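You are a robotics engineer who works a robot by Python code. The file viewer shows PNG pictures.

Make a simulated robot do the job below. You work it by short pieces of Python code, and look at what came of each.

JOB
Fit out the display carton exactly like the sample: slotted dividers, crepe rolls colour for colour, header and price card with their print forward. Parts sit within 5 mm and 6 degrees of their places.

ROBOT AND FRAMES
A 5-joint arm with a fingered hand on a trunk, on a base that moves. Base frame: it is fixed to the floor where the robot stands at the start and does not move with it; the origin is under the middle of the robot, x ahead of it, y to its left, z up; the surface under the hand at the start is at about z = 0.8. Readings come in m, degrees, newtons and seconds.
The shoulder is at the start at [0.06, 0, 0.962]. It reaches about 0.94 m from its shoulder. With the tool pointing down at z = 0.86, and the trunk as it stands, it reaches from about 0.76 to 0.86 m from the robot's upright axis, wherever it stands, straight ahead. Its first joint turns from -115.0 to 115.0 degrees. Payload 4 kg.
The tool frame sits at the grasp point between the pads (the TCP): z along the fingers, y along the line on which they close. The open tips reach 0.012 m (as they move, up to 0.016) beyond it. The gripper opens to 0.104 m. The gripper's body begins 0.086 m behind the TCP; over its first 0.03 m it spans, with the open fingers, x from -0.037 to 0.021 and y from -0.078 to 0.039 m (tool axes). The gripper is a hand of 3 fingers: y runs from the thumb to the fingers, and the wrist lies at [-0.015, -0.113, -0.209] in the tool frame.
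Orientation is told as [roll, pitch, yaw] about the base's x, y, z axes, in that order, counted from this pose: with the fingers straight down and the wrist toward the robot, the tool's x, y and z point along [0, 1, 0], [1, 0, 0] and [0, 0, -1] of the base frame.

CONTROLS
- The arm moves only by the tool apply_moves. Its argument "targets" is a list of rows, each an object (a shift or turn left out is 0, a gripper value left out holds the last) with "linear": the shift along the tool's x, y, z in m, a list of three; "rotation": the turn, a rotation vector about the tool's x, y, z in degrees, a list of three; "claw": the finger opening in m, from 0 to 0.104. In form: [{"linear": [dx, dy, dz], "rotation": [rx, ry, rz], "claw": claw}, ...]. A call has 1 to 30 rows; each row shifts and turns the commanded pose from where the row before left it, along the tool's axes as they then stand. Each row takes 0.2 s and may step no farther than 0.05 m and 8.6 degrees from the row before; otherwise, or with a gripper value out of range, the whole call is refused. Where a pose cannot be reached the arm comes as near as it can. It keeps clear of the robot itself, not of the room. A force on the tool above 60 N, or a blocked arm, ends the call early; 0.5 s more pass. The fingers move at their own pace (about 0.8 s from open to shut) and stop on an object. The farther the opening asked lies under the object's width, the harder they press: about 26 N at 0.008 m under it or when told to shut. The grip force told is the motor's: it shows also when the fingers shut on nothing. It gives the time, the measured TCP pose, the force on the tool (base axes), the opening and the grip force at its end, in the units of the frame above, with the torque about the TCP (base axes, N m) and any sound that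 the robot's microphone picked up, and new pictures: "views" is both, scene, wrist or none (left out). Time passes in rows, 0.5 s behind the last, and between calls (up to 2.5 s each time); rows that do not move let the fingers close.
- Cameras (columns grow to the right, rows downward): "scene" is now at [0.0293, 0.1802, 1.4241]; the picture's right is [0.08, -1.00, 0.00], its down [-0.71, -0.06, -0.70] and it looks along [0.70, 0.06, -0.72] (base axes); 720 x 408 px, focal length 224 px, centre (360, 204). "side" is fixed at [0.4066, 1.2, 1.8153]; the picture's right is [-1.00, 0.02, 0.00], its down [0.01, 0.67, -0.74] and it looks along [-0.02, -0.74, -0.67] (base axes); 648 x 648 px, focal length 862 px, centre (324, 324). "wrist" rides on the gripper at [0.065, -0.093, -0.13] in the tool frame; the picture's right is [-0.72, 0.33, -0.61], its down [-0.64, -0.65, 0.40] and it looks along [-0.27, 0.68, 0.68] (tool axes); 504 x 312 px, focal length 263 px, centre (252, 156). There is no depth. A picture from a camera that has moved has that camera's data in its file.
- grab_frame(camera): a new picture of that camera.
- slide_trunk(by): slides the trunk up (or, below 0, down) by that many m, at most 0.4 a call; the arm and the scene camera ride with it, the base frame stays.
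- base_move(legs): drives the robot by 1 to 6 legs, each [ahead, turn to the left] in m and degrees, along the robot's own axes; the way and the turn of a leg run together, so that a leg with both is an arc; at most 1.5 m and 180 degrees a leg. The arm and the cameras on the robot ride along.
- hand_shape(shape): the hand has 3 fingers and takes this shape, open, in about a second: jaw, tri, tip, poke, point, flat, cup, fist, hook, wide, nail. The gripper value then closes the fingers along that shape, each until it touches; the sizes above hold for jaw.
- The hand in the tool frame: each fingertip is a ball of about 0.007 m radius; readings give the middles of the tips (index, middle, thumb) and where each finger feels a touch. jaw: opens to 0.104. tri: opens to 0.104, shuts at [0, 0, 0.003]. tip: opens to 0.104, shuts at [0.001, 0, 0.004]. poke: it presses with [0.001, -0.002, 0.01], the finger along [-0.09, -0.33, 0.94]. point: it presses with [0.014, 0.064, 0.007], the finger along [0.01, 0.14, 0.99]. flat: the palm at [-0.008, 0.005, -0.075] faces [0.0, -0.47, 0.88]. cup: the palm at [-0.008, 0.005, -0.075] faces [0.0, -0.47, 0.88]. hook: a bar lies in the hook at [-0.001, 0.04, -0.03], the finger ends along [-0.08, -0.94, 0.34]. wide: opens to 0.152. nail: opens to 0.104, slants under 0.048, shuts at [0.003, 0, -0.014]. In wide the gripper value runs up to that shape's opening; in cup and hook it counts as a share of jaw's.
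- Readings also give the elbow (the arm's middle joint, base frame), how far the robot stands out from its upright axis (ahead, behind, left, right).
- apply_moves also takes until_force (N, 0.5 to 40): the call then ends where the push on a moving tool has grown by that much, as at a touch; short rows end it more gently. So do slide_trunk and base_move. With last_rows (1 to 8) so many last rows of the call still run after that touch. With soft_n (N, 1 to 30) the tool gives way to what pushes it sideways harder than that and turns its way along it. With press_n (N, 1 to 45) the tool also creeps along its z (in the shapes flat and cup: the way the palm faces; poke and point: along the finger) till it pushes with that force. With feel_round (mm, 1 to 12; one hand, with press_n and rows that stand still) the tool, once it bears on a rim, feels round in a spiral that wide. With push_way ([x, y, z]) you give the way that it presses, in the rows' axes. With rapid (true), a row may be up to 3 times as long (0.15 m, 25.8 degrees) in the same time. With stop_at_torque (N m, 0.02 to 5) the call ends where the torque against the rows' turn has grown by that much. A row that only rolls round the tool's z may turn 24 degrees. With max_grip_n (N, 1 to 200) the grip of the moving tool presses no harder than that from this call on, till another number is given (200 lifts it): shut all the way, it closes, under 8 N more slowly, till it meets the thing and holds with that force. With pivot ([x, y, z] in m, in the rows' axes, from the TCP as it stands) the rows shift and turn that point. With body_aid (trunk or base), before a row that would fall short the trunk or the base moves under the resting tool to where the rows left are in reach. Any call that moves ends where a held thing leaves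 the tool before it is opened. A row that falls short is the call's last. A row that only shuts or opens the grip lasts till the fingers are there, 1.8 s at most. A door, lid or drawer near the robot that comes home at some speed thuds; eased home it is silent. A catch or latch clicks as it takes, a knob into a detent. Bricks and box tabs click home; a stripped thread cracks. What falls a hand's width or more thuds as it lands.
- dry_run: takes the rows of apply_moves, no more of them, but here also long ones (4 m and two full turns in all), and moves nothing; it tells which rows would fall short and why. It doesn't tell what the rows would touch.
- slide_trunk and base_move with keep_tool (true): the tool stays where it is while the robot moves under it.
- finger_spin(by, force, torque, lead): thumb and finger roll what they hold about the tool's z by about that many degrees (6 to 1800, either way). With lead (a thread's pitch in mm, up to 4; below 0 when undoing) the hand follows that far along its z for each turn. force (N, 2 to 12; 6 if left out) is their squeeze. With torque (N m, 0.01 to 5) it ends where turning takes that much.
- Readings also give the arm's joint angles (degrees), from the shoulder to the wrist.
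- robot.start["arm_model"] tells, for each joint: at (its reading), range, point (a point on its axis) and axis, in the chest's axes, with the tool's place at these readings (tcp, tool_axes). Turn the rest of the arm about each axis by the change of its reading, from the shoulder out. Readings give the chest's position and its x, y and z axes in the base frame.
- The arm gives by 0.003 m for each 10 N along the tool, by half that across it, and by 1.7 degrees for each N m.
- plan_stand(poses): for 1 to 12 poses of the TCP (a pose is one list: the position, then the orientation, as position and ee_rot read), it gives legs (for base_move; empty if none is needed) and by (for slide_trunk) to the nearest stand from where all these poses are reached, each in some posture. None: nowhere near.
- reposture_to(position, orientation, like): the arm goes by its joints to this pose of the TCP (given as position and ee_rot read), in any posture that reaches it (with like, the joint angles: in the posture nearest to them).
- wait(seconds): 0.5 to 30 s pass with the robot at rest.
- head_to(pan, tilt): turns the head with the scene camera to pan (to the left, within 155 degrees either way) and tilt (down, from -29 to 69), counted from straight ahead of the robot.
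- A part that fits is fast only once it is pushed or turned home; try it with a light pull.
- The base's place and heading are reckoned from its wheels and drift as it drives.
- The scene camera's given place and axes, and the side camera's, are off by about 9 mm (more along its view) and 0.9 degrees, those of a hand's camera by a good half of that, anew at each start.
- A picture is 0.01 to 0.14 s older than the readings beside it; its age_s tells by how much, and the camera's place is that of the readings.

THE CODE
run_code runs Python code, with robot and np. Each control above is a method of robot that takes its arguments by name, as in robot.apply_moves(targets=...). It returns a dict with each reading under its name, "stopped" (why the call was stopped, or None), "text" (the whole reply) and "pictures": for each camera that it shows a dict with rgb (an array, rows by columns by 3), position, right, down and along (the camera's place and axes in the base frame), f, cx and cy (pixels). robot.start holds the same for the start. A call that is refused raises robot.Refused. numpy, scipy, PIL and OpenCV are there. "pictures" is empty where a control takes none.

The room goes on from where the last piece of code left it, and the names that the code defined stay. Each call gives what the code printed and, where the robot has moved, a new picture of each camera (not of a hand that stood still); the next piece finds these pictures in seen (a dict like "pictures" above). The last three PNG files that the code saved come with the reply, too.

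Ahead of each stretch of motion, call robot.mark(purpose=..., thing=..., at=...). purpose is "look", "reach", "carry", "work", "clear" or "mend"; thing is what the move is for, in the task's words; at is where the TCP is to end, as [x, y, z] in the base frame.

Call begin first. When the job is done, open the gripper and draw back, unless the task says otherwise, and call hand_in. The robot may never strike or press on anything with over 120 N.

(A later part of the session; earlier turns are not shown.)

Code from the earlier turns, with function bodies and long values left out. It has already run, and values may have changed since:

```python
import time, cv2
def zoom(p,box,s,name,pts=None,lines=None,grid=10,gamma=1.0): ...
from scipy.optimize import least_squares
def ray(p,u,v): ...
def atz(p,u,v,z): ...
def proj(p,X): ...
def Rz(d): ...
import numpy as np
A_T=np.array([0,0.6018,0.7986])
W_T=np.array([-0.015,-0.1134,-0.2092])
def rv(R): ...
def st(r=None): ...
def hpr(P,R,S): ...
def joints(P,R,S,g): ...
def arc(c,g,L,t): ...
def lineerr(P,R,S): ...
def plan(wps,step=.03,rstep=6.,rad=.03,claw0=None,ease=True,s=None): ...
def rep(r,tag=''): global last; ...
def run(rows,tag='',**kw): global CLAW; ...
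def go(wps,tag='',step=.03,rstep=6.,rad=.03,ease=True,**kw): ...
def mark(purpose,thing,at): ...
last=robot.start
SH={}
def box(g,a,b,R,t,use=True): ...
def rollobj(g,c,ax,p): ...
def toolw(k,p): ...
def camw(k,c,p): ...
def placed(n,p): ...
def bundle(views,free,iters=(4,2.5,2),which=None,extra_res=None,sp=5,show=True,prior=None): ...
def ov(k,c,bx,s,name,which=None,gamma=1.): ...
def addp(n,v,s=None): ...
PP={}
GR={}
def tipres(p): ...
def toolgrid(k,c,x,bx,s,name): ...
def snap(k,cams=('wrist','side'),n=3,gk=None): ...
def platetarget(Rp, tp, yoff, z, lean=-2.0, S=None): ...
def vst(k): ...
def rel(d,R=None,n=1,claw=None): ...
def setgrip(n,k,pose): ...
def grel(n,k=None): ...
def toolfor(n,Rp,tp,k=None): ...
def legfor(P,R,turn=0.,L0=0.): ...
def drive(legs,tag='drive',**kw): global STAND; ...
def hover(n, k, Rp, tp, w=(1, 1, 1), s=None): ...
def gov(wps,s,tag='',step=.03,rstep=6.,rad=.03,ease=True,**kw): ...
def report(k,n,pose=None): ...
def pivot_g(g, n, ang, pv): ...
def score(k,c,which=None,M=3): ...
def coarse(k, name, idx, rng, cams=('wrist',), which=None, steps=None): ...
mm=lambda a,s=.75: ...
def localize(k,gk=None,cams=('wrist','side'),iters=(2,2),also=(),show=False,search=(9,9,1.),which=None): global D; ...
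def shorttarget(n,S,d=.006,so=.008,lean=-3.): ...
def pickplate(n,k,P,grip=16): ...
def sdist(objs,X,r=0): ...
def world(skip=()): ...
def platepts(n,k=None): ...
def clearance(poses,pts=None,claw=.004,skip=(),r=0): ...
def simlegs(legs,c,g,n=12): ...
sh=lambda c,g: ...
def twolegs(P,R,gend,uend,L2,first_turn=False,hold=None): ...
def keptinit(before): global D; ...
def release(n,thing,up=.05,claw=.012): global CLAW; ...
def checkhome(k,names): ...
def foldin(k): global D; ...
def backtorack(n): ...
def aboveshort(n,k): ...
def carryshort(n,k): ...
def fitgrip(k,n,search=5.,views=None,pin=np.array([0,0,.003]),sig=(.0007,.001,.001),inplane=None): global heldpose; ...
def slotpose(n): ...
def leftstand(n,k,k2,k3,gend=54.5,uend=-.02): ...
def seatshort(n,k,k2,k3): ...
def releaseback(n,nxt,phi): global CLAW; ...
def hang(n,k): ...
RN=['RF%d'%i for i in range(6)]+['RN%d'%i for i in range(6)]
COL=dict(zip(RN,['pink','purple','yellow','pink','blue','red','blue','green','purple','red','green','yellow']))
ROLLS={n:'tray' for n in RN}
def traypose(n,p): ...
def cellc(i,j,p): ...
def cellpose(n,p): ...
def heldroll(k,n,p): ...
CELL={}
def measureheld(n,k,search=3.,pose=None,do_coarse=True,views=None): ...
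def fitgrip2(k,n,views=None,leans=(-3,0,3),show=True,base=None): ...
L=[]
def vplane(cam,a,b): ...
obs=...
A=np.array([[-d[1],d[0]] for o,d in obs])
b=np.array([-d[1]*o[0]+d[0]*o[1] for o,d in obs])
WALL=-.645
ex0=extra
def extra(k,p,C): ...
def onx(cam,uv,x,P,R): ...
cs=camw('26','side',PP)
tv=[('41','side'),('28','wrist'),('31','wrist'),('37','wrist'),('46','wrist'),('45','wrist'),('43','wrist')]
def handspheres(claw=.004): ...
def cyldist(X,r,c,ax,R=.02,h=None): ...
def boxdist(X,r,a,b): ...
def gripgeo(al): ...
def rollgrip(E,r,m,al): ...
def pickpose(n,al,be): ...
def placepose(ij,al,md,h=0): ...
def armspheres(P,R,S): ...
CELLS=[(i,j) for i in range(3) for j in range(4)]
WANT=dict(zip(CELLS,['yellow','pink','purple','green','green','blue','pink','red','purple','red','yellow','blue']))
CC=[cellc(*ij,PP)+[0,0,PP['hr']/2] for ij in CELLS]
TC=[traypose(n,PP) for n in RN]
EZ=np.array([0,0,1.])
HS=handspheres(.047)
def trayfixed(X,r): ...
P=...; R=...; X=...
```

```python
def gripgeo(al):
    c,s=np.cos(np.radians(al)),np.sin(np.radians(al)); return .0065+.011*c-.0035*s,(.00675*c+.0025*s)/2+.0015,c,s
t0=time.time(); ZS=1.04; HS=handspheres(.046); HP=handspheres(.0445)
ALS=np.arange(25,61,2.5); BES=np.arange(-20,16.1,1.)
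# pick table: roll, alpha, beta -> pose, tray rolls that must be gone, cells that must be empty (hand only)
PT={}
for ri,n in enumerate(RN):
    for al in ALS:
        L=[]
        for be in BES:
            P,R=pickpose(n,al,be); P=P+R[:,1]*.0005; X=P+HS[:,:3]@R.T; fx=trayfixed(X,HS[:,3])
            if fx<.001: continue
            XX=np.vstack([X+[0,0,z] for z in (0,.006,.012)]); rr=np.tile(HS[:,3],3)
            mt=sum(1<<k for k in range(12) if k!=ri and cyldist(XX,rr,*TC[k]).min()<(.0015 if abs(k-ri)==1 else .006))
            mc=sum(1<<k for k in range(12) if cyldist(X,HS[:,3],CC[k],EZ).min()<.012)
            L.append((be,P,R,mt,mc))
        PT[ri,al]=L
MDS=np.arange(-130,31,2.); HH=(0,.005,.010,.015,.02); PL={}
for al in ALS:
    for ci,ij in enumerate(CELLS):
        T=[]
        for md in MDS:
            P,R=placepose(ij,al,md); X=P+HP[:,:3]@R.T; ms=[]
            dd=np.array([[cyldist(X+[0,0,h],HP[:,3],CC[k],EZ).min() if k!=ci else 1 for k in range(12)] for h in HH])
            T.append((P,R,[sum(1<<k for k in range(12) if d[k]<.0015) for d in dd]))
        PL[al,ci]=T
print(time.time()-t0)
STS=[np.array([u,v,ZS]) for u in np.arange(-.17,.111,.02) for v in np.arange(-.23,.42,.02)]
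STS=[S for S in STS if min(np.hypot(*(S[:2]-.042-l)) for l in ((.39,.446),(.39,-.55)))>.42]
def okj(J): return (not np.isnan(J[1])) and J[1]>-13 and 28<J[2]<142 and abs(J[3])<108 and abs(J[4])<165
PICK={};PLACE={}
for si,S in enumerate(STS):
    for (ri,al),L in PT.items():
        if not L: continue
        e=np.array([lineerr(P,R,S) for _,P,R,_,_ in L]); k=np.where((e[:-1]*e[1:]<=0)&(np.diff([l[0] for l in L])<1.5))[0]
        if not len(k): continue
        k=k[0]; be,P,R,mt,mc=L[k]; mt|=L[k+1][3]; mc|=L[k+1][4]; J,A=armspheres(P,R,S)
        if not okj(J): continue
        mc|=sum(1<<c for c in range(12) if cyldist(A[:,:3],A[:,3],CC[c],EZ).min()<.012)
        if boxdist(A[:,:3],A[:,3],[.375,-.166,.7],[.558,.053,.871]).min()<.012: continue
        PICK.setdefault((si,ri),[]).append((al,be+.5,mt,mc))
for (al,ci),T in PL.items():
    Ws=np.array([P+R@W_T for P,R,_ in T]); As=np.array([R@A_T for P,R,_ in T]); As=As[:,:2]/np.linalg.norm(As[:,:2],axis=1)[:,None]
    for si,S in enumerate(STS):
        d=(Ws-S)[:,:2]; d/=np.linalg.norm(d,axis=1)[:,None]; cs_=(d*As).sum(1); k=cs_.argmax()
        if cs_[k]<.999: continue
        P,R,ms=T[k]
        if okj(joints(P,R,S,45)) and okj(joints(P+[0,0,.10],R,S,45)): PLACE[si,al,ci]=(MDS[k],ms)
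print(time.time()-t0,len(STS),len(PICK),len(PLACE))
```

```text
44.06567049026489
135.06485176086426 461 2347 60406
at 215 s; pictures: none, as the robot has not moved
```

```python
SA=np.array(STS)[:,:2]; DM=np.linalg.norm(SA[:,None]-SA[None],axis=-1); MV=np.where(DM>0,1+DM*2,0)
def search(dropcost=(0,.25,.6,1.2,2.5),taken0=0,filled0=0,start=None,beam=400):
    NS=len(STS); c0=np.zeros(NS) if start is None else start
    layer={(taken0,filled0):(c0,[None]*NS)}; hist=[]
    # per roll and alpha: arrays over the stands
    PA={}
    for (si,ri),L in PICK.items():
        for al,be,mt,mc in L:
            a=PA.setdefault((ri,al),[np.zeros(NS,bool),np.zeros(NS,int),np.zeros(NS,int),np.zeros(NS)]); a[0][si]=True;a[1][si]=mt;a[2][si]=mc;a[3][si]=be
    QA={}
    for (si,al,ci),(md,ms) in PLACE.items():
        a=QA.setdefault((al,ci),[np.zeros(NS,bool),np.zeros((NS,len(HH)),int),np.zeros(NS)]); a[0][si]=True;a[1][si]=ms;a[2][si]=md
    for step in range(12-bin(taken0).count('1')):
        new={}
        for (tk,fl),(c,bp) in layer.items():
            M=c[:,None]+MV; fr_=M.argmin(0); c1=M.min(0)
            for (ri,al),(ok,mt,mc,be) in PA.items():
                if tk>>ri&1: continue
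                okk=ok&((mt&~tk)==0)&((mc&fl)==0)&(c1<1e5)
                if not okk.any(): continue
                idx=np.where(okk)[0]; M2=(c1[idx]+abs(al-45)*.004)[:,None]+MV[idx]; f2=idx[M2.argmin(0)]; c2=M2.min(0)
                for ci,ij in enumerate(CELLS):
                    if fl>>ci&1 or WANT[ij]!=COL[RN[ri]] or (al,ci) not in QA: continue
                    ok3,ms,md=QA[al,ci]; free=(ms&fl)==0; hi=free.argmax(1); c3=np.where(ok3&free.any(1),c2+np.array(dropcost)[hi],1e6)
                    if c3.min()>1e5: continue
                    key=(tk|1<<ri,fl|1<<ci); e=new.setdefault(key,(np.full(NS,1e6),[None]*NS))
                    for s in np.where(c3<e[0])[0]:
                        e[0][s]=c3[s]; p_=f2[s]; e[1][s]=((tk,fl),fr_[p_],RN[ri],al,be[p_],p_,ij,md[s],HH[hi[s]])
        hist.append(new); layer=dict(sorted(new.items(),key=lambda t:t[1][0].min())[:beam])
        if not layer: print('stuck at',step); return
    key=next(iter(layer)); s=layer[key][0].argmin(); print('cost',layer[key][0][s]); out=[]
    for new in hist[::-1]:
        b=new[key][1][s]; out.append((b[2],COL[b[2]],b[3],b[4],SA[b[5]].round(2).tolist(),b[6],float(b[7]),b[8],SA[s].round(2).tolist())); key,s=b[0],b[1]
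    for o in out[::-1]: print(o)
    return out[::-1]
t0=time.time(); SEQ=search(); print(time.time()-t0)
```

```text
cost 12.185453980694904
('RN5', 'yellow', np.float64(32.5), np.float64(3.5), [-0.07, 0.01], (2, 2), -48.0, 0, [-0.07, 0.01])
('RF5', 'red', np.float64(47.5), np.float64(5.5), [-0.07, 0.01], (1, 3), -60.0, 0, [-0.07, 0.01])
('RN4', 'green', np.float64(37.5), np.float64(2.5), [-0.07, 0.01], (0, 3), -56.0, 0, [-0.07, 0.01])
('RN3', 'red', np.float64(42.5), np.float64(2.5), [-0.07, 0.01], (2, 1), -46.0, 0, [-0.07, 0.01])
('RN2', 'purple', np.float64(47.5), np.float64(5.5), [-0.07, 0.01], (2, 0), -44.0, 0, [-0.07, 0.01])
('RF4', 'blue', np.float64(40.0), np.float64(6.5), [-0.03, 0.09], (1, 1), -54.0, 0, [-0.03, 0.09])
('RN1', 'green', np.float64(42.5), np.float64(2.5), [-0.03, 0.09], (1, 0), -50.0, 0, [-0.03, 0.09])
('RF3', 'pink', np.float64(47.5), np.float64(5.5), [-0.03, 0.09], (1, 2), -64.0, 0.015, [-0.03, 0.09])
('RN0', 'blue', np.float64(47.5), np.float64(5.5), [-0.03, 0.09], (2, 3), -68.0, 0.02, [-0.03, 0.09])
('RF2', 'yellow', np.float64(45.0), np.float64(2.5), [-0.03, 0.21], (0, 0), -66.0, 0.015, [-0.03, 0.21])
('RF1', 'purple', np.float64(47.5), np.float64(5.5), [-0.03, 0.21], (0, 2), -78.0, 0.015, [-0.03, 0.21])
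('RF0', 'pink', np.float64(35.0), np.float64(9.5), [0.03, 0.29], (0, 1), -76.0, 0.015, [0.01, 0.27])
7.08827805519104
at 215 s; pictures: none, as the robot has not moved
```

```python
SEQ2=search(dropcost=(0,.5,1.2,3,8)); SEQ3=search(dropcost=(0,1.5,4,10,25))
```

```text
cost 16.391550012987228
('RN5', 'yellow', np.float64(30.0), np.float64(2.5), [-0.05, 0.03], (2, 2), -50.0, 0, [-0.05, 0.03])
('RN4', 'green', np.float64(35.0), np.float64(1.5), [-0.05, 0.03], (1, 0), -40.0, 0, [-0.05, 0.03])
('RF5', 'red', np.float64(45.0), np.float64(3.5), [-0.05, 0.03], (2, 1), -50.0, 0, [-0.05, 0.03])
('RF4', 'blue', np.float64(52.5), np.float64(3.5), [-0.05, 0.03], (2, 3), -66.0, 0.005, [-0.05, 0.03])
('RN3', 'red', np.float64(32.5), np.float64(8.5), [-0.05, 0.03], (1, 3), -56.0, 0, [-0.05, 0.03])
('RN2', 'purple', np.float64(42.5), np.float64(5.5), [-0.05, 0.03], (2, 0), -22.0, 0, [0.05, -0.15])
('RF3', 'pink', np.float64(42.5), np.float64(2.5), [-0.03, 0.17], (0, 1), -66.0, 0, [-0.03, 0.17])
('RF2', 'yellow', np.float64(42.5), np.float64(7.5), [-0.03, 0.17], (0, 0), -54.0, 0, [-0.07, 0.13])
('RN1', 'green', np.float64(32.5), np.float64(11.5), [-0.07, 0.13], (0, 3), -58.0, 0, [-0.09, 0.05])
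('RF1', 'purple', np.float64(37.5), np.float64(2.5), [0.05, 0.27], (0, 2), -84.0, 0, [0.05, 0.27])
('RF0', 'pink', np.float64(35.0), np.float64(9.5), [0.05, 0.27], (1, 2), -28.0, 0.01, [-0.03, -0.19])
('RN0', 'blue', np.float64(52.5), np.float64(2.5), [0.01, 0.05], (1, 1), -56.0, 0.015, [0.01, 0.03])
cost 27.191550012987225
('RN5', 'yellow', np.float64(30.0), np.float64(2.5), [-0.05, 0.03], (2, 2), -50.0, 0, [-0.05, 0.03])
('RN4', 'green', np.float64(35.0), np.float64(1.5), [-0.05, 0.03], (1, 0), -40.0, 0, [-0.05, 0.03])
('RF5', 'red', np.float64(45.0), np.float64(3.5), [-0.05, 0.03], (2, 1), -50.0, 0, [-0.05, 0.03])
('RF4', 'blue', np.float64(52.5), np.float64(3.5), [-0.05, 0.03], (2, 3), -66.0, 0.005, [-0.05, 0.03])
('RN3', 'red', np.float64(32.5), np.float64(8.5), [-0.05, 0.03], (1, 3), -56.0, 0, [-0.05, 0.03])
('RN2', 'purple', np.float64(42.5), np.float64(5.5), [-0.05, 0.03], (2, 0), -22.0, 0, [0.05, -0.15])
('RF3', 'pink', np.float64(42.5), np.float64(2.5), [-0.03, 0.17], (0, 1), -66.0, 0, [-0.03, 0.17])
('RF2', 'yellow', np.float64(42.5), np.float64(7.5), [-0.03, 0.17], (0, 0), -54.0, 0, [-0.07, 0.13])
('RN1', 'green', np.float64(32.5), np.float64(11.5), [-0.07, 0.13], (0, 3), -58.0, 0, [-0.09, 0.05])
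('RF1', 'purple', np.float64(37.5), np.float64(2.5), [0.05, 0.27], (0, 2), -84.0, 0, [0.05, 0.27])
('RF0', 'pink', np.float64(35.0), np.float64(9.5), [0.05, 0.27], (1, 2), -28.0, 0.01, [-0.03, -0.19])
('RN0', 'blue', np.float64(52.5), np.float64(2.5), [0.01, 0.05], (1, 1), -56.0, 0.015, [0.01, 0.03])
at 215 s; pictures: none, as the robot has not moved
```

```python
def tables(stands):
    global STS,PICK,PLACE,SA,DM,MV
    STS=stands; PICK={};PLACE={}
    for si,S in enumerate(STS):
        for (ri,al),L in PT.items():
            if not L: continue
            e=np.array([lineerr(P,R,S) for _,P,R,_,_ in L]); k=np.where((e[:-1]*e[1:]<=0)&(np.diff([l[0] for l in L])<1.5))[0]
            if not len(k): continue
            k=k[0]; be,P,R,mt,mc=L[k]; mt|=L[k+1][3]; mc|=L[k+1][4]; J,A=armspheres(P,R,S)
            if not okj(J): continue
            mc|=sum(1<<c for c in range(12) if cyldist(A[:,:3],A[:,3],CC[c],EZ).min()<.012)
            if boxdist(A[:,:3],A[:,3],[.375,-.166,.7],[.558,.053,.871]).min()<.012: continue
            PICK.setdefault((si,ri),[]).append((al,be+.5,mt,mc))
    for (al,ci),T in PL.items():
        Ws=np.array([P+R@W_T for P,R,_ in T]); As=np.array([R@A_T for P,R,_ in T]); As=As[:,:2]/np.linalg.norm(As[:,:2],axis=1)[:,None]
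        for si,S in enumerate(STS):
            d=(Ws-S)[:,:2]; d/=np.linalg.norm(d,axis=1)[:,None]; cs_=(d*As).sum(1); k=cs_.argmax()
            if cs_[k]<.999: continue
            P,R,ms=T[k]
            if okj(joints(P,R,S,45)) and okj(joints(P+[0,0,.10],R,S,45)): PLACE[si,al,ci]=(MDS[k],ms)
    SA=np.array(STS)[:,:2]; DM=np.linalg.norm(SA[:,None]-SA[None],axis=-1); MV=np.where(DM>0,1+DM*2,0)
import io,contextlib
res=[]
for g in (58,):
  for u0 in (-.06,-.08,-.10):
    for zs in (1.04,1.10):
        tables([np.array([u0,0,zs])+Rz(g)@[t,0,0] for t in np.arange(-.08,.36,.01)])
        b=io.StringIO()
        with contextlib.redirect_stdout(b): q=search()
        print(g,u0,zs,b.getvalue().split('\n')[0]); res.append((g,u0,zs,q))
for g,u0,zs,q in res:
    if q and zs==1.10: print(u0,[(o[0],float(o[2]),o[4],o[5],o[7])+((o[8],) if o[8]!=o[4] else ()) for o in q])
```

```text
58 -0.06 1.04 cost 15.839999999999996
58 -0.06 1.1 cost 15.869999999999994
58 -0.08 1.04 cost 14.189999999999996
58 -0.08 1.1 cost 15.819999999999993
58 -0.1 1.04 cost 13.219999999999995
58 -0.1 1.1 cost 13.899999999999997
-0.06 [('RF5', 45.0, [-0.04, 0.03], (2, 1), 0), ('RF4', 40.0, [0.01, 0.11], (2, 3), 0), ('RF3', 37.5, [0.01, 0.11], (0, 1), 0, [-0.08, -0.03]), ('RN5', 37.5, [-0.08, -0.03], (0, 0), 0), ('RN4', 42.5, [-0.08, -0.03], (0, 3), 0), ('RN3', 45.0, [-0.08, -0.03], (1, 3), 0.015, [-0.09, -0.05]), ('RF2', 45.0, [0.02, 0.14], (2, 2), 0, [0.06, 0.2]), ('RF1', 40.0, [0.06, 0.2], (2, 0), 0), ('RF0', 35.0, [0.08, 0.23], (1, 2), 0, [-0.05, 0.02]), ('RN2', 47.5, [-0.05, 0.02], (0, 2), 0.015), ('RN1', 45.0, [-0.02, 0.06], (1, 0), 0.015), ('RN0', 57.5, [-0.02, 0.06], (1, 1), 0.015, [-0.03, 0.04])]
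-0.08 [('RN5', 35.0, [-0.09, -0.01], (0, 0), 0), ('RF5', 50.0, [-0.09, -0.01], (1, 3), 0), ('RN4', 40.0, [-0.09, -0.01], (0, 3), 0), ('RN3', 45.0, [-0.09, -0.01], (2, 1), 0), ('RF4', 42.5, [-0.03, 0.08], (1, 1), 0), ('RF3', 52.5, [-0.03, 0.08], (0, 1), 0.015, [-0.04, 0.07]), ('RF2', 45.0, [-0.0, 0.13], (2, 2), 0, [0.07, 0.25]), ('RF1', 37.5, [0.07, 0.25], (2, 0), 0), ('RF0', 35.0, [0.07, 0.25], (1, 2), 0.015, [0.03, 0.17]), ('RN2', 47.5, [-0.06, 0.03], (0, 2), 0.015), ('RN1', 45.0, [-0.03, 0.08], (1, 0), 0.015), ('RN0', 55.0, [-0.03, 0.08], (2, 3), 0.015, [-0.11, -0.05])]
-0.1 [('RN5', 40.0, [-0.12, -0.03], (0, 0), 0), ('RN4', 45.0, [-0.12, -0.03], (0, 3), 0), ('RF5', 60.0, [-0.12, -0.03], (2, 1), 0), ('RF4', 45.0, [-0.05, 0.08], (2, 3), 0), ('RF3', 52.5, [-0.05, 0.08], (0, 1), 0.01), ('RF2', 35.0, [0.06, 0.25], (2, 2), 0.01), ('RF1', 37.5, [0.06, 0.25], (2, 0), 0), ('RF0', 35.0, [0.06, 0.25], (1, 2), 0, [-0.06, 0.06]), ('RN3', 37.5, [-0.06, 0.06], (1, 3), 0.02), ('RN2', 42.5, [-0.06, 0.06], (0, 2), 0.015, [-0.05, 0.08]), ('RN1', 45.0, [-0.05, 0.08], (1, 0), 0.015), ('RN0', 55.0, [-0.05, 0.08], (1, 1), 0.015, [-0.07, 0.04])]
at 215 s; pictures: none, as the robot has not moved
```

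```python
WALL=-.645
P,R=pickpose('RN5',32.5,3.5); mark('reach','yellow crepe roll',P)
rep(robot.slide_trunk(by=.078),'trunk')
s=st(); rows=plan([[.43,-.02,.99,37,45,.046]],step=.03,rstep=7); clearance(plan.poses,claw=.046); assert not plan.bad
hold=plan.poses[-1]
def tostand(S,gend,hold=None,first=False):
    s=st(); tgt=np.array(S[:2])-.06*np.array([np.cos(np.radians(gend)),np.sin(np.radians(gend))])
    x=least_squares(lambda x:arc(s['c'],s['g'],*x)[0][:2]-tgt,[(tgt-s['c'][:2])@Rz(s['g'])[:2,0],0]).x
    legs=[[float(x[0]),float(x[1])]]; t=gend-s['g']-x[1]
    if abs(t)>1: legs.append([0.,float(t)])
    path=simlegs(legs,s['c'],s['g']); print('legs',np.round(legs,3).tolist(),path[-1])
    if hold is not None:
        J=np.array([joints(*hold,sh(c,g),g) for c,g in path]); print('held-tool joints',J.min(0).round(2),J.max(0).round(2))
    return legs
legs=tostand((-.07,.01),54,hold)
```

```text
trunk t 216.4 p [ 0.4745 -0.1104  0.992 ] hpr [-50.5 -22.4  53.1] F [-0.3  0.4 -0.3] T [-0.02 -0.01  0.02] w 0.0096 gf 0.0 | stop: None
clear: hand (9, None, None, 0) part None of 10
legs [[-0.401, 42.239], [0.0, -44.97]] (array([-0.1053, -0.0385,  1.0394]), np.float64(54.0))
held-tool joints [61.6  20.05 64.82 64.32 48.45  0.52] [107.09  39.56  95.63  75.62  85.49   0.63]
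at 216 s; pictures: scene, wrist, side
```

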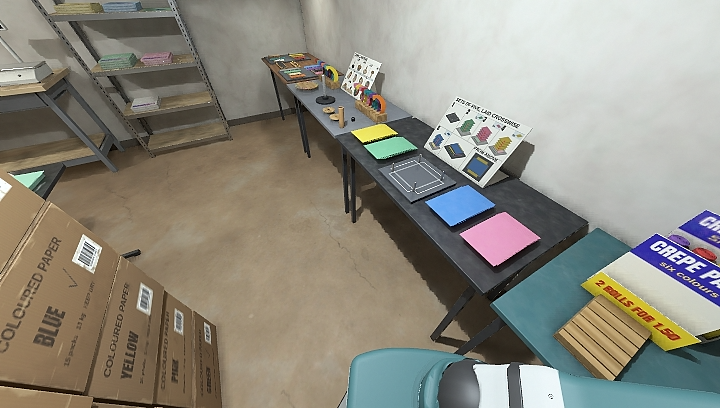

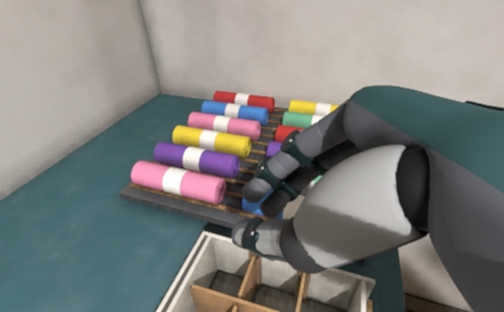

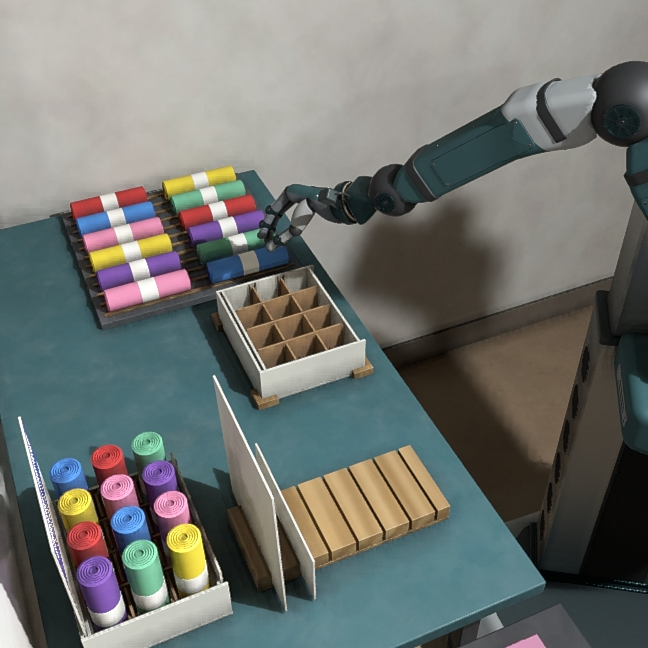

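```python
snap0=snap
def snap(k,cams=('wrist','side'),n=3,gk=None):
    d=snap0(k,cams,n,gk); d['rolls']=dict(ROLLS); return d
run(plan([[.43,-.02,.99,37,30,.046]],step=.03,rstep=7),'upright'); before=st()
drive(tostand((-.07,.01),54,(before['p'],before['R'])),keep_tool=True); keptinit(before)
snap('47'); localize('47',search=(8,8,1.5)); print(st()['S'],st()['g'],last['fingertips'])
ov('47','wrist',(0,0,504,312),3,'a.png')
```

```text
upright t 219.0 p [ 0.4288 -0.0185  0.9886] hpr [-47.6  36.9  30. ] F [ 0.4  0.3 -0.2] T [ 0.01 -0.05  0.  ] w 0.0424 gf 0.0 | stop: None
    ["joints allow a turn about the tool's z of: [0.0, 0.0]"]
legs [[-0.401, 42.233], [0.0, -44.965]] (array([-0.1053, -0.0385,  1.0394]), np.float64(53.99999999999999))
held-tool joints [61.64 21.46 62.46 64.63 33.38  0.53] [107.1   41.08  93.8   76.34  69.93   0.63]
drive t 234.2 p [ 0.4276 -0.0227  0.99  ] hpr [-8.8 36.8 69.4] F [-0.5  0.1 -0.4] T [-0.02 -0.   -0.01] w 0.0424 gf 0.2 | stop: None
   base [-0.1086 -0.0319  1.04  ] 52.93
kept: D [ 0.014  -0.0001  0.4405]
coarse e47 [ 0.0003 -0.0057 -0.75  ] best 6498 next 5796 median 3847
[('47', 'wrist', 741, 0.19), ('47', 'side', 1301, 0.17)]
D [ 0.0147  0.0002 -0.3813] e [0.  0.  0.2] 
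[-0.0707  0.0159  1.04  ] 52.77110996792733 [[0.0055, 0.0294, 0.0035], [-0.011, 0.0305, 0.004], [-0.0005, -0.0301, 0.003]]
at 234 s; pictures: scene, wrist, side, a.png
```

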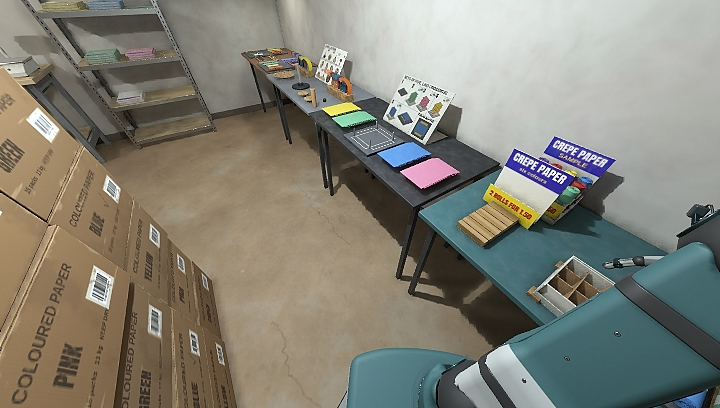

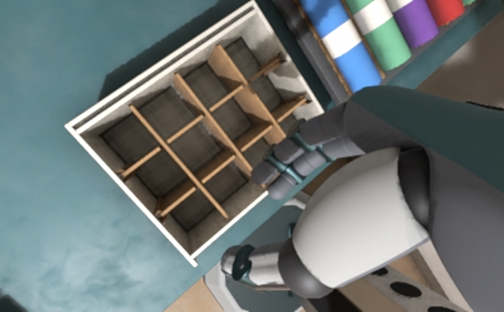

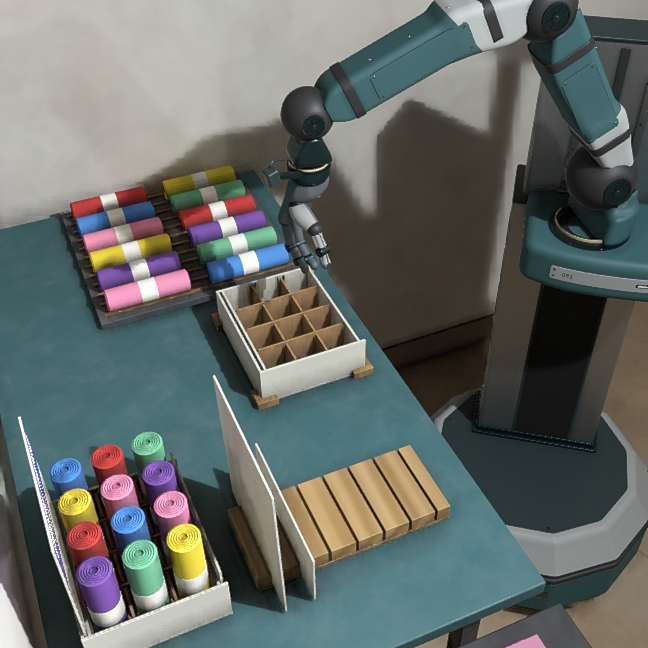

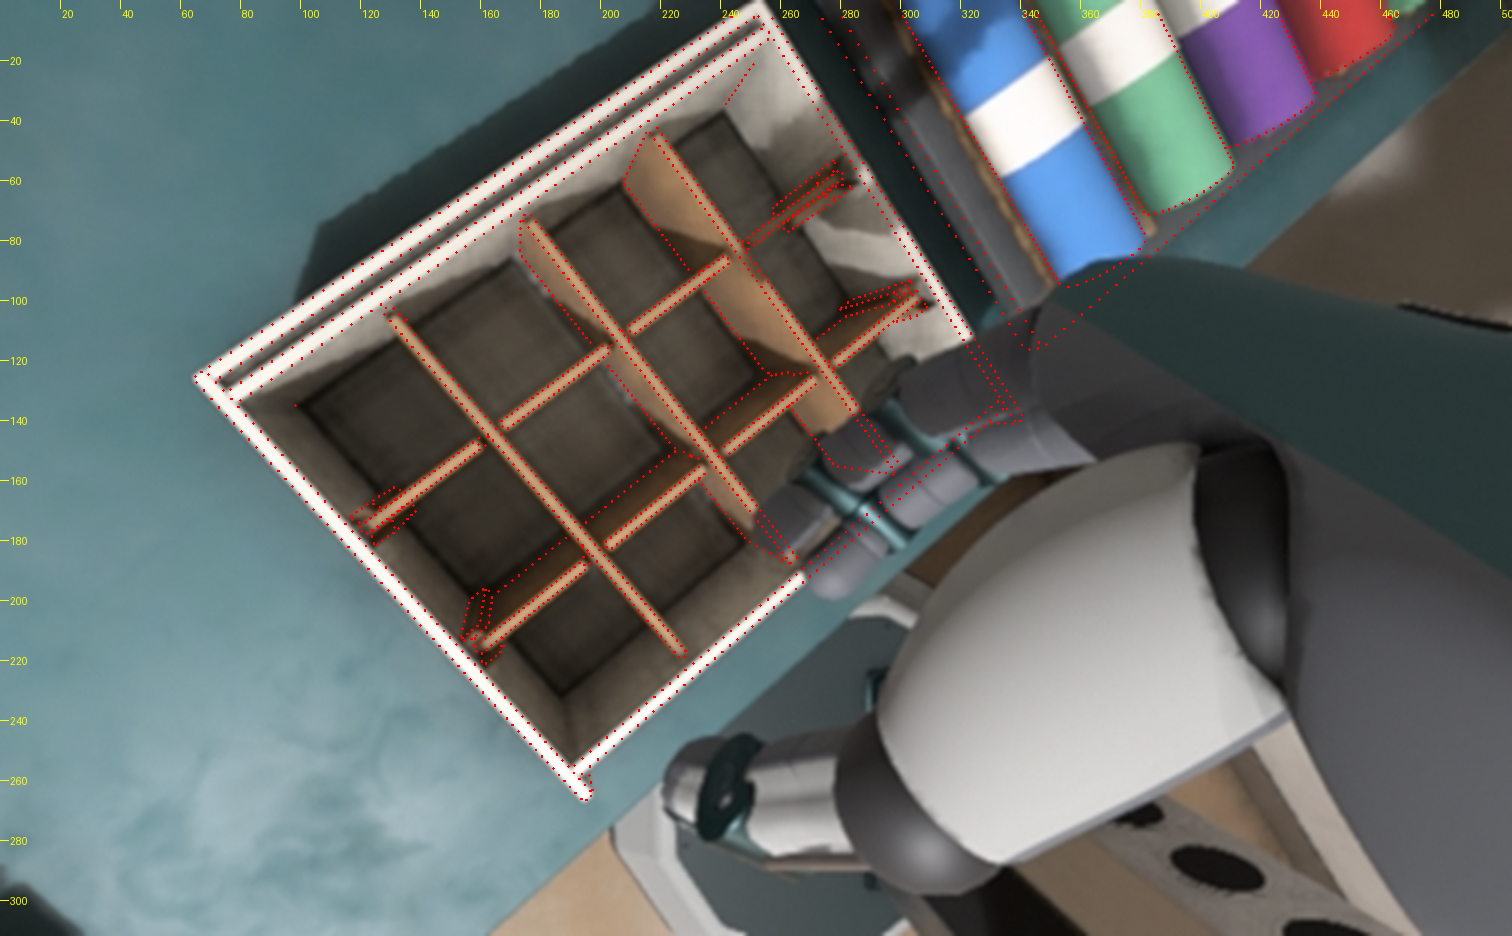

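```python
from scipy.optimize import brentq
def standing(): return [(cellpose(n,PP)) for n,w in ROLLS.items() if w=='cell']
def solvepick(n,al,S):
    f=lambda b:lineerr(*pickpose(n,al,b),S)
    if f(-25)*f(22)>0: return None
    be=brentq(f,-25,22); P,R=pickpose(n,al,be); P=P+R[:,1]*.0005; X=P+HS[:,:3]@R.T; J,A=armspheres(P,R,S)
    if not okj(J): return None
    XX=np.vstack([X+[0,0,z] for z in (0,.006,.012)]); rr=np.tile(HS[:,3],3); XA=np.vstack([X,A[:,:3]]); ra=np.r_[HS[:,3],A[:,3]]
    mt=min([cyldist(XX,rr,*traypose(m,PP)).min() for m,w in ROLLS.items() if w=='tray' and m!=n]+[.05]); mc=min([cyldist(XA,ra,*c).min() for c in standing()]+[.05])
    return dict(al=al,be=be,P=P,R=R,fix=trayfixed(X,HS[:,3]),mt=mt,mc=mc)
def solveplace(ij,al,S,off=(0,0)):
    f=lambda md:lineerr(placepose(ij,al,md)[0]+[*off,0],placepose(ij,al,md)[1],S); h0=np.degrees(np.arctan2(*(cellc(*ij,PP)-S)[1::-1]))
    md=brentq(f,h0-80,h0-10); P,R=placepose(ij,al,md); P=P+[*off,0]; X=P+HP[:,:3]@R.T
    for h in np.arange(0,.031,.001):
        d=min([cyldist(X+[0,0,h],HP[:,3],*c).min() for c in standing()]+[.05])
        if d>.0012: break
    return dict(md=md,P=P,R=R,h=h,d=d,ok=okj(joints(P,R,S,45)) and okj(joints(P+[0,0,.12],R,S,45)))
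def choose(n,ij,S=None,verbose=True):
    S=st()['S'] if S is None else S; best=[]
    for al in np.arange(24,62.1,1):
        a=solvepick(n,al,S)
        if a is None: continue
        b=solveplace(ij,al,S); m=min(a['fix']+.0005,a['mt'],a['mc']-.008,.003)
        best.append((m*1e3-b['h']*120-(0 if b['ok'] else 10)-abs(al-42)*.005,a,b))
    sc,a,b=max(best,key=lambda t:t[0])
    if verbose: print(n,ij,'al %.0f be %.1f margins mm: tray %.1f rolls %.1f carton rolls %.1f | md %.0f drop %.0f mm ok %s'%(a['al'],a['be'],a['fix']*1e3,a['mt']*1e3,a['mc']*1e3,b['md'],b['h']*1e3,b['ok']))
    return a,b
def prof(P,R,S): return list(hpr(P,R,S)[1:])
JOB={}
def reachroll(n,ij,via=None):
    a,b=choose(n,ij); JOB.update(n=n,ij=ij,a=a,b=b); CELL[n]=ij; s=st(); P=a['P']; pr=prof(P,a['R'],s['S'])
    mark('reach',COL[n]+' crepe roll',P)
    for zt in (0,.02,.04,.07,.1):
        mid=(s['p']+P)/2; mid[2]=max(s['p'][2]-.005,.93)+zt; h,p0,r0=hpr(s['p'],s['R'],s['S'])
        mid2=P+[0,0,.075+zt*.7]
        rows=plan([[*mid,p0+(pr[0]-p0)*.5,r0+(pr[1]-r0)*.55,.046],[*mid2,*pr],[*(P+[0,0,.038])]],step=.045,rstep=7.5,rad=[.2,.04])
        W=world(); hs=handspheres(.046); d=[sdist(W,P_+hs[:,:3]@R_.T,hs[:,3])[0] for P_,R_ in plan.poses]
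        if min(d[1:-2])>.012 and not plan.bad: break
    print('rows',len(rows),'zt',zt,'clearance',min(d),min(d[1:-2])); assert min(d)>.004 and not plan.bad
    run(rows,'above '+n); k='a'+n; snap(k)
    coarse(k,'e'+k,(0,1),(mm(4.5),mm(4.5)),which=('R','Y','C'))
    near=[m for m,w in ROLLS.items() if w=='tray' and abs(int(m[2])-int(n[2]))<=1]
    bundle([(k,'wrist'),(k,'side')],['e'+k]+['t'+m for m in near],iters=(2.5,2),which=('R','Y','C'),sp=4,show=False,prior={'e'+k:(np.zeros(6),np.array([.003,.003,.001,.1,.1,.2]))})
    a2=solvepick(n,a['al'],s['S']); P=a['P']+(traypose(n,PP)[0]-traypose_0(n)); Pw,Rw=toolw(k,PP)
    print('e',(PP['e'+k][:3]*1e3).round(1),PP['e'+k][3:].round(2),'roll off',PP['t'+n],'to go mm',((a2['P']-Pw)*1e3).round(1),'turn left',rv(Rw@a2['R'].T).round(2)); JOB['a']=a2; return k
traypose_0=lambda n:traypose(n,PP)[0]
k=reachroll('RN5',(2,2)); ov(k,'wrist',(0,0,504,312),3,'a.png')
```

```text
RN5 (2, 2) al 30 be 5.8 margins mm: tray 6.5 rolls 3.1 carton rolls 50.0 | md -47 drop 0 mm ok True
rows 14 zt 0 clearance 0.0167 0.048
above RN5 t 237.4 p [ 0.4036 -0.5614  0.8762] hpr [-53.4  -4.2  48.5] F [0.2 0.  0.2] T [ 0.04 -0.02  0.01] w 0.0426 gf 0.0 | stop: None
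    ["joints allow a turn about the tool's z of: [0.0, 0.0]"]
coarse eaRN5 [0.0015 0.0015] best 1156 next 1049 median 593
[('aRN5', 'wrist', 212, 0.17), ('aRN5', 'side', 847, 0.22)]
e [ 1.4  1.8 -0.3] [0.02 0.01 0.01] roll off [-0.0005 -0.0001 -0.0367] to go mm [ -0.3  -0.5 -36.7] turn left [ 0.28  0.32 -0.05]
at 237 s; pictures: scene, wrist, side, a.png
```

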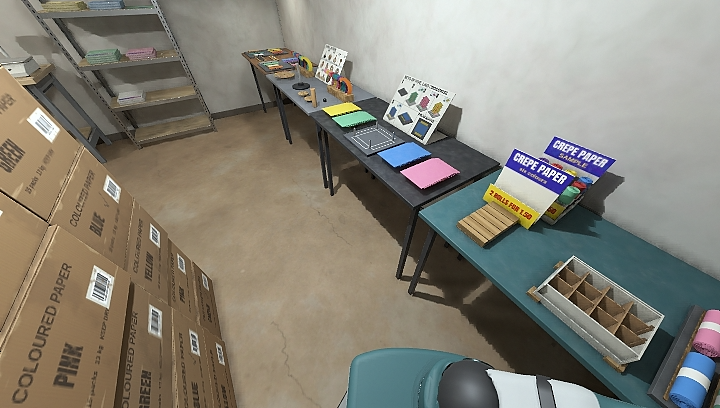

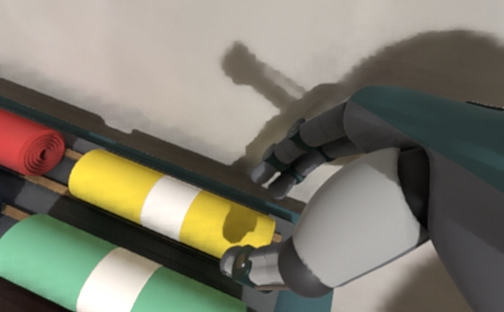

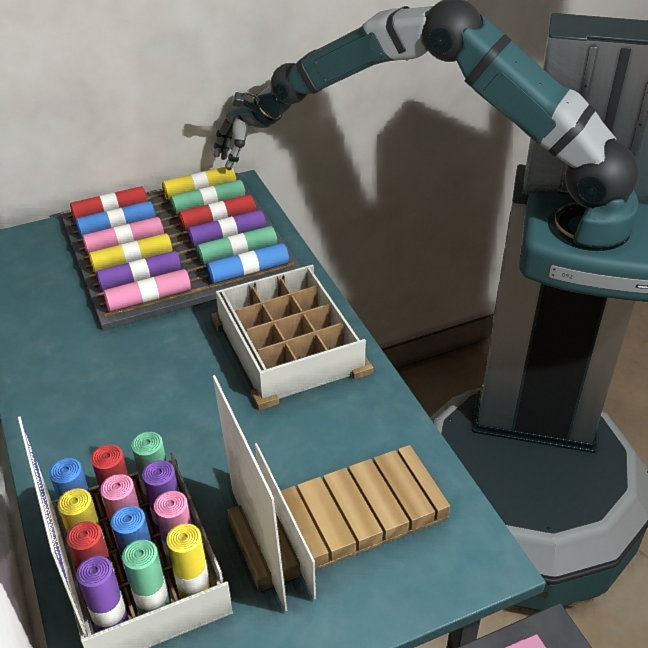

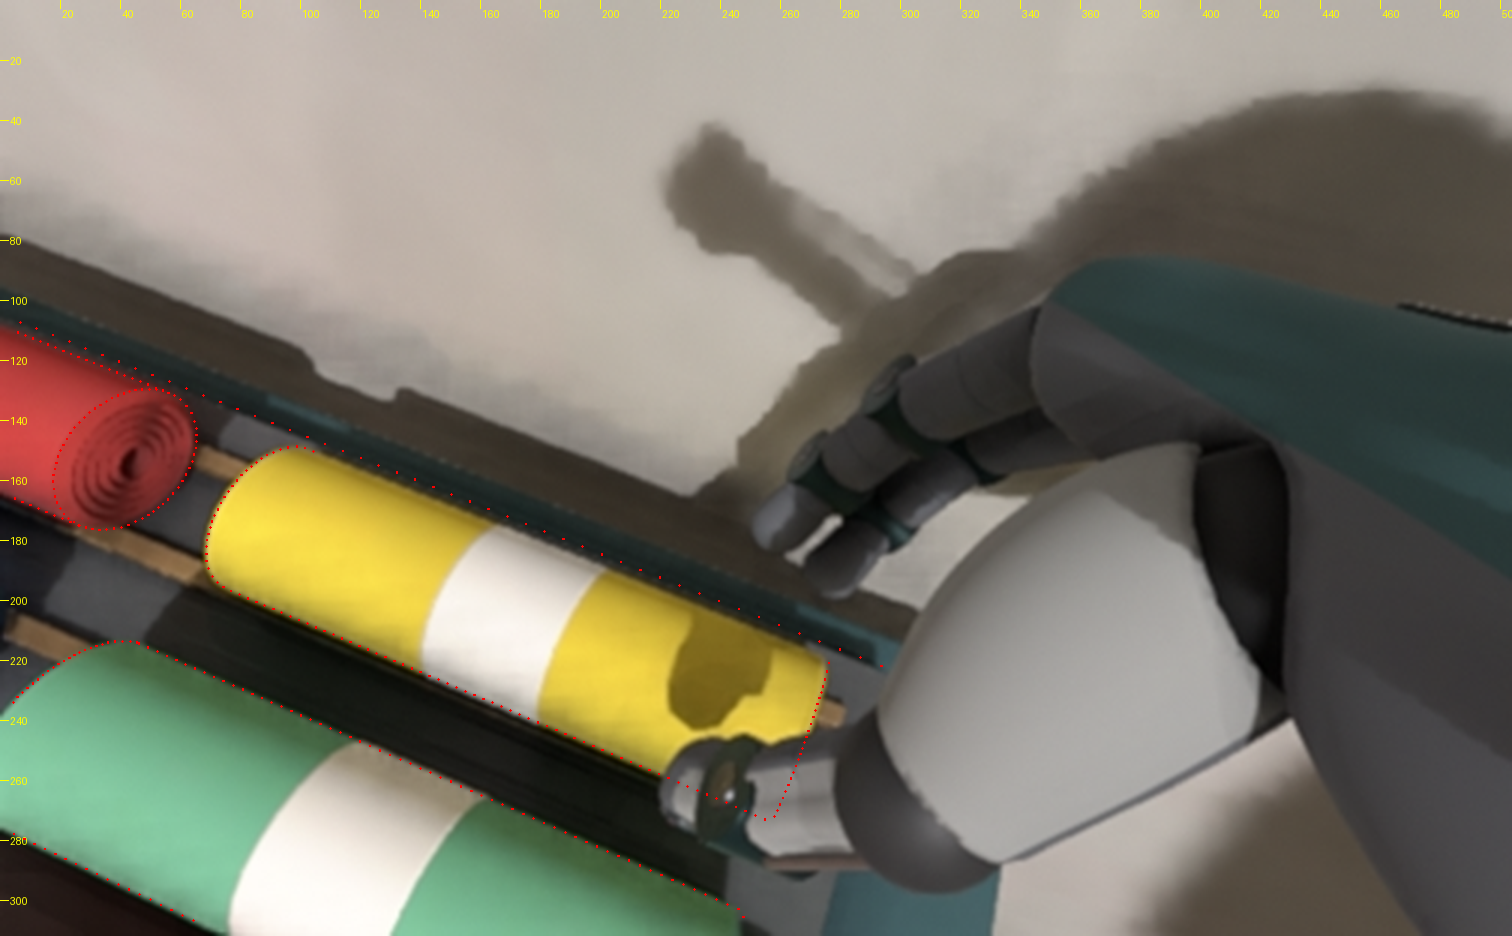

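```python
def griproll(grip=14):
    n=JOB['n']; k='a'+n; Pw,Rw=toolw(k,PP); d=JOB['a']['P']-Pw
    run(rel([d[0],d[1],-.008],Rw,1)+rel([0,0,d[2]+.008],Rw,4),'down',until_force=3)
    if last['stopped']: raise Exception('touched')
    c,r=traypose(n,PP); P=JOB['a']['P']; e=np.cross(r,Rw[:,1]); e/=np.linalg.norm(e)
    GR[n]=(Rw.T@(c-P),Rw.T@r,Rw.T@np.c_[r,np.cross(e,r),e]); addp('g'+n,np.zeros(5),[.002,.002,.003,3,3])
    run([dict(claw=0.028)],'shut',max_grip_n=grip); print(last['fingertips'])
    if '-' in [x.strip() for l in last['text'].split('\n') if l.startswith('touch') for x in l[7:].strip('[]').split(',')]: print('A FINGER HAS NO TOUCH')
griproll()
n=JOB['n']; mark('carry',COL[n]+' crepe roll',JOB['b']['P'])
p0=st()['p']; go([[*(p0+[0,0,.045])]],'lift',step=.018); ROLLS[n]='held'; snap('48'); PP['e48']=PP['ea'+n].copy()
bundle([('48','wrist'),('48','side')],['e48','g'+n],iters=(6,4,2),which=('R','Y'),prior={'e48':(np.zeros(6),np.array([.003,.003,.001,.1,.1,.2]))}); print(heldroll('48',n,PP),last['fingertips'])
ov('48','wrist',(0,60,400,312),3,'a.png')
```

```text
down t 239.3 p [ 0.4046 -0.5596  0.8404] hpr [-53.2  -4.2  48.6] F [0.1 0.4 0.1] T [0.   0.01 0.  ] w 0.0426 gf 0.0 | stop: None
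    ["joints allow a turn about the tool's z of: [0.0, 0.0]"]
shut t 240.3 p [ 0.4049 -0.5596  0.8403] hpr [-53.2  -4.2  48.6] F [-0.2  0.5  0.4] T [-0.04 -0.04  0.04] w 0.0348 gf 14.4 | stop: None
    ['mean force: [0.28, -0.22, 0.02]', 'touch: [[0.0053, 0.0199, 0.0055], [-0.0115, 0.0202, 0.0036], [0.0004, -0.0196, 0.003]]', "joints allow a turn about the tool's z of: [0.0, 0.0]"]
[[0.006, 0.0234, 0.0045], [-0.0109, 0.0244, 0.004], [0.0005, -0.024, 0.0032]]
lift t 241.5 p [ 0.4031 -0.5602  0.8855] hpr [-53.4  -4.2  48.5] F [-1.3 -0.1 -0.6] T [-0.    0.02  0.  ] w 0.0348 gf 13.9 | stop: None
    ['touch: [[0.0047, 0.0203, 0.0051], [-0.0114, 0.0204, 0.0026], [-0.0008, -0.0186, 0.0028]]', "joints allow a turn about the tool's z of: [0.0, 0.0]"]
e48 [ 0.0004  0.0023 -0.0005  0.0025  0.0197 -0.0165] +- [0.0005 0.0002 0.0005 0.099  0.0967 0.0899]
gRN5 [-0.0015  0.0016  0.0031 -3.9529  0.5678] +- [0.0005 0.0003 0.0006 0.5942 0.3157]
[('48', 'wrist', 153, 0.23), ('48', 'side', 482, 0.29)]
(array([ 0.4615, -0.5584,  0.8755]), array([ 0.9977, -0.0072, -0.0681])) [[0.006, 0.0234, 0.0045], [-0.0104, 0.0242, 0.004], [0.0005, -0.024, 0.0032]]
at 242 s; pictures: scene, wrist, side, a.png
```

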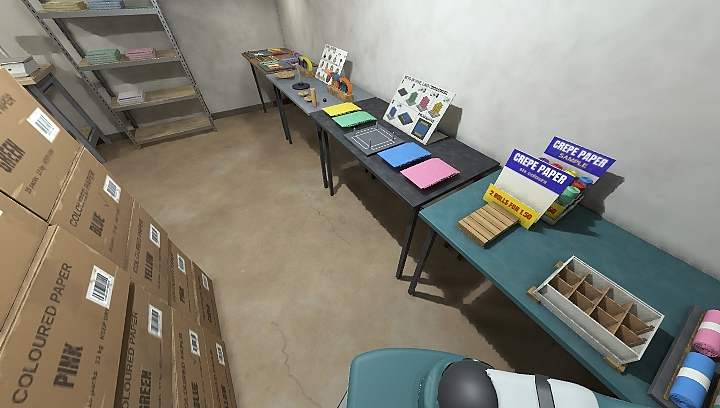

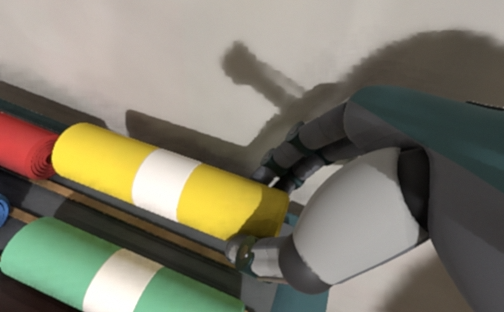

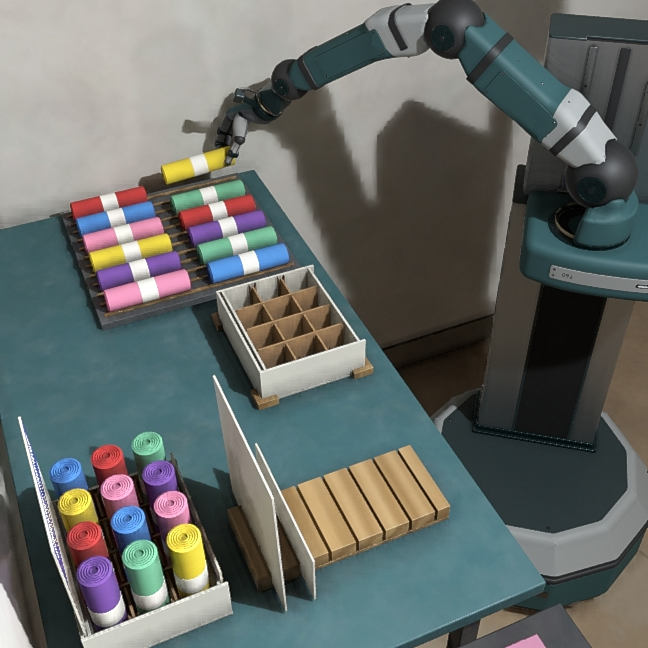

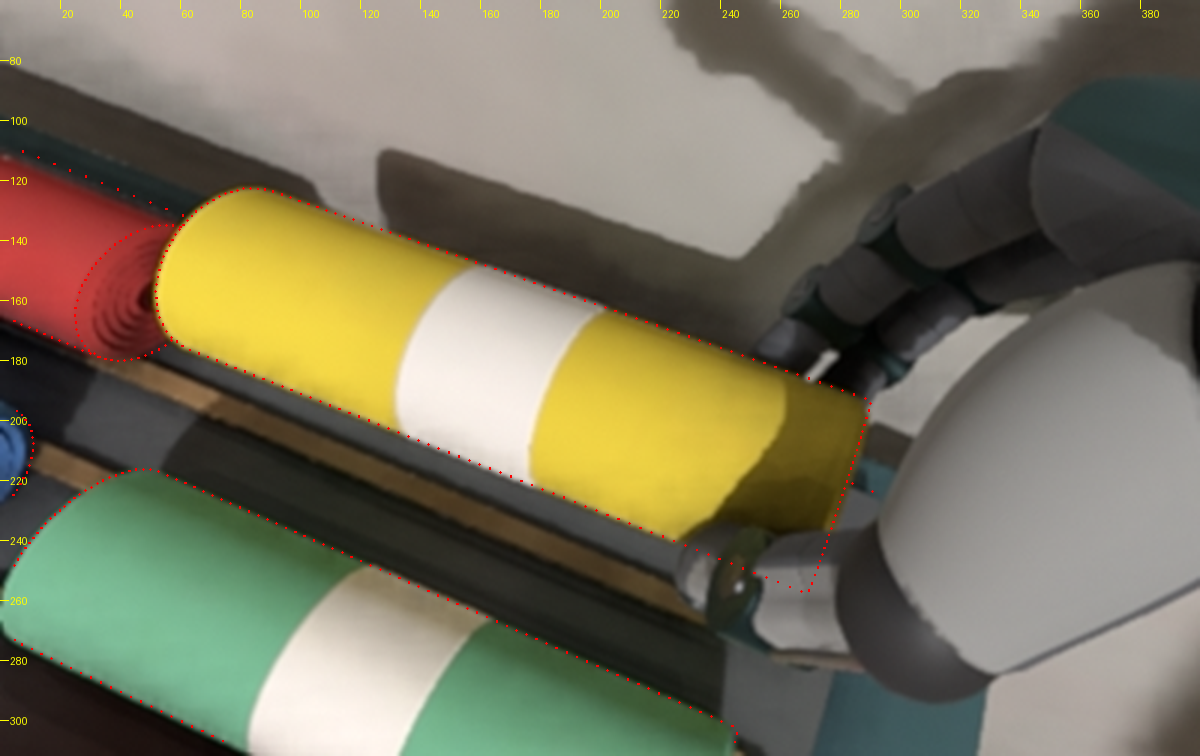

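```python
import inspect
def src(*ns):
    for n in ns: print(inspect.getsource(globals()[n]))
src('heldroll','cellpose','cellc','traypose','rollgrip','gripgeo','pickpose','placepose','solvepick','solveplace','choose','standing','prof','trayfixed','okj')
```

```text
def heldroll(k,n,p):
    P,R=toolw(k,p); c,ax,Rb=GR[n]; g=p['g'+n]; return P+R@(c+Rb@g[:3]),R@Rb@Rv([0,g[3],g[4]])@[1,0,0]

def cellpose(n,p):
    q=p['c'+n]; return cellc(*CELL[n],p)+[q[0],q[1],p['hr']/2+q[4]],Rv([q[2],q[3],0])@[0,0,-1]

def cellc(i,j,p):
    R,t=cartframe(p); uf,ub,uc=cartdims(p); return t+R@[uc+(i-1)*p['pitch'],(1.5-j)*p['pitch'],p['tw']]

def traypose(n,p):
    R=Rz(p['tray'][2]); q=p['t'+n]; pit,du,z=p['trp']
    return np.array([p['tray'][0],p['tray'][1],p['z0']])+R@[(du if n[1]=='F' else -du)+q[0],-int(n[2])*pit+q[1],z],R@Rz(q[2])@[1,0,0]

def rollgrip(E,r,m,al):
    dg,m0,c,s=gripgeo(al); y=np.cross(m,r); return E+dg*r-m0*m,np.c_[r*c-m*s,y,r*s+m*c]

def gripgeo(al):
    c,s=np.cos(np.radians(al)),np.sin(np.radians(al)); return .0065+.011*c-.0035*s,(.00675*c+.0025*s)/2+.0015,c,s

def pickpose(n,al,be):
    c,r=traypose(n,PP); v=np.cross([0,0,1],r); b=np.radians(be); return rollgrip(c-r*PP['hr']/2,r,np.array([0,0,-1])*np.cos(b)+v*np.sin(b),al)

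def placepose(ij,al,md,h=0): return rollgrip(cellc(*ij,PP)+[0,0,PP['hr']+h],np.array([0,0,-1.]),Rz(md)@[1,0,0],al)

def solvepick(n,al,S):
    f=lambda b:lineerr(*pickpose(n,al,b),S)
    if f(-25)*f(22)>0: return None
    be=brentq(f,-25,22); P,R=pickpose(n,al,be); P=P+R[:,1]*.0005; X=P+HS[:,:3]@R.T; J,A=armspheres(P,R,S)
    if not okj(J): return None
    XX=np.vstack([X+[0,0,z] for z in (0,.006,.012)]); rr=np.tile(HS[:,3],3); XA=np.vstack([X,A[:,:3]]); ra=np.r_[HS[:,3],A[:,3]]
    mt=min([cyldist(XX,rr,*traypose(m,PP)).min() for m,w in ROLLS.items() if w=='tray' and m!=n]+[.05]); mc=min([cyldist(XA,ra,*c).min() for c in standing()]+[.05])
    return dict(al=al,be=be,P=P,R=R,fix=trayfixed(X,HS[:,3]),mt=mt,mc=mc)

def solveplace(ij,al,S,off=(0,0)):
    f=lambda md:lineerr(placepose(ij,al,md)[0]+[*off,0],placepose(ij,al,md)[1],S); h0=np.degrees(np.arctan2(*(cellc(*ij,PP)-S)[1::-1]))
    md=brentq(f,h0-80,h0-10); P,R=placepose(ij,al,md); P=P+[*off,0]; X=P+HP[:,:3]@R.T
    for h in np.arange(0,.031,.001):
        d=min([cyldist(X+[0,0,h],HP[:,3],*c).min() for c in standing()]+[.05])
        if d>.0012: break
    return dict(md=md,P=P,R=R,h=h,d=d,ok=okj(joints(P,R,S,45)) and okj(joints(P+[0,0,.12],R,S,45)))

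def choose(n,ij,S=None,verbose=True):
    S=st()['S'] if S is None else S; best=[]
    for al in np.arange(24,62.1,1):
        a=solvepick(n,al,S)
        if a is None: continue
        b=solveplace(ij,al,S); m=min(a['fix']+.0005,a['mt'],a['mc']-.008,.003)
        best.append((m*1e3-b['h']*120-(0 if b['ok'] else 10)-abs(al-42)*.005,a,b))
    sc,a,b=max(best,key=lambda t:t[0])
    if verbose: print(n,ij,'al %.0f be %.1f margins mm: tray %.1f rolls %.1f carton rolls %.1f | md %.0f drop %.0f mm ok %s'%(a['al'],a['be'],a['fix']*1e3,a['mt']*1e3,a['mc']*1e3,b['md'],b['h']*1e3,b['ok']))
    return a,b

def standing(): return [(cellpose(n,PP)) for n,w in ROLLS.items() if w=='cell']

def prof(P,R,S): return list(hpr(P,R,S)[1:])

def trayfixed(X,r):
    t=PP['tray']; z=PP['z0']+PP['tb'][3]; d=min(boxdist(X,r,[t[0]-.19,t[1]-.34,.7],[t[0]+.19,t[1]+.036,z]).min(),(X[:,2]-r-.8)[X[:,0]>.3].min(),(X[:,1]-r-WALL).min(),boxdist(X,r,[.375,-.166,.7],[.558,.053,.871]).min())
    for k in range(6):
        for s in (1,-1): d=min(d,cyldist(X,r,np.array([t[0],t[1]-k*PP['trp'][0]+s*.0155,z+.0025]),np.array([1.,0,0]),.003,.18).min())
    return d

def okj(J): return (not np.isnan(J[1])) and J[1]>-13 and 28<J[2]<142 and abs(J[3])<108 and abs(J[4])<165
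at 242 s; pictures: none, as the robot has not moved
```

View /tmp

```text
4.0K	/tmp
```

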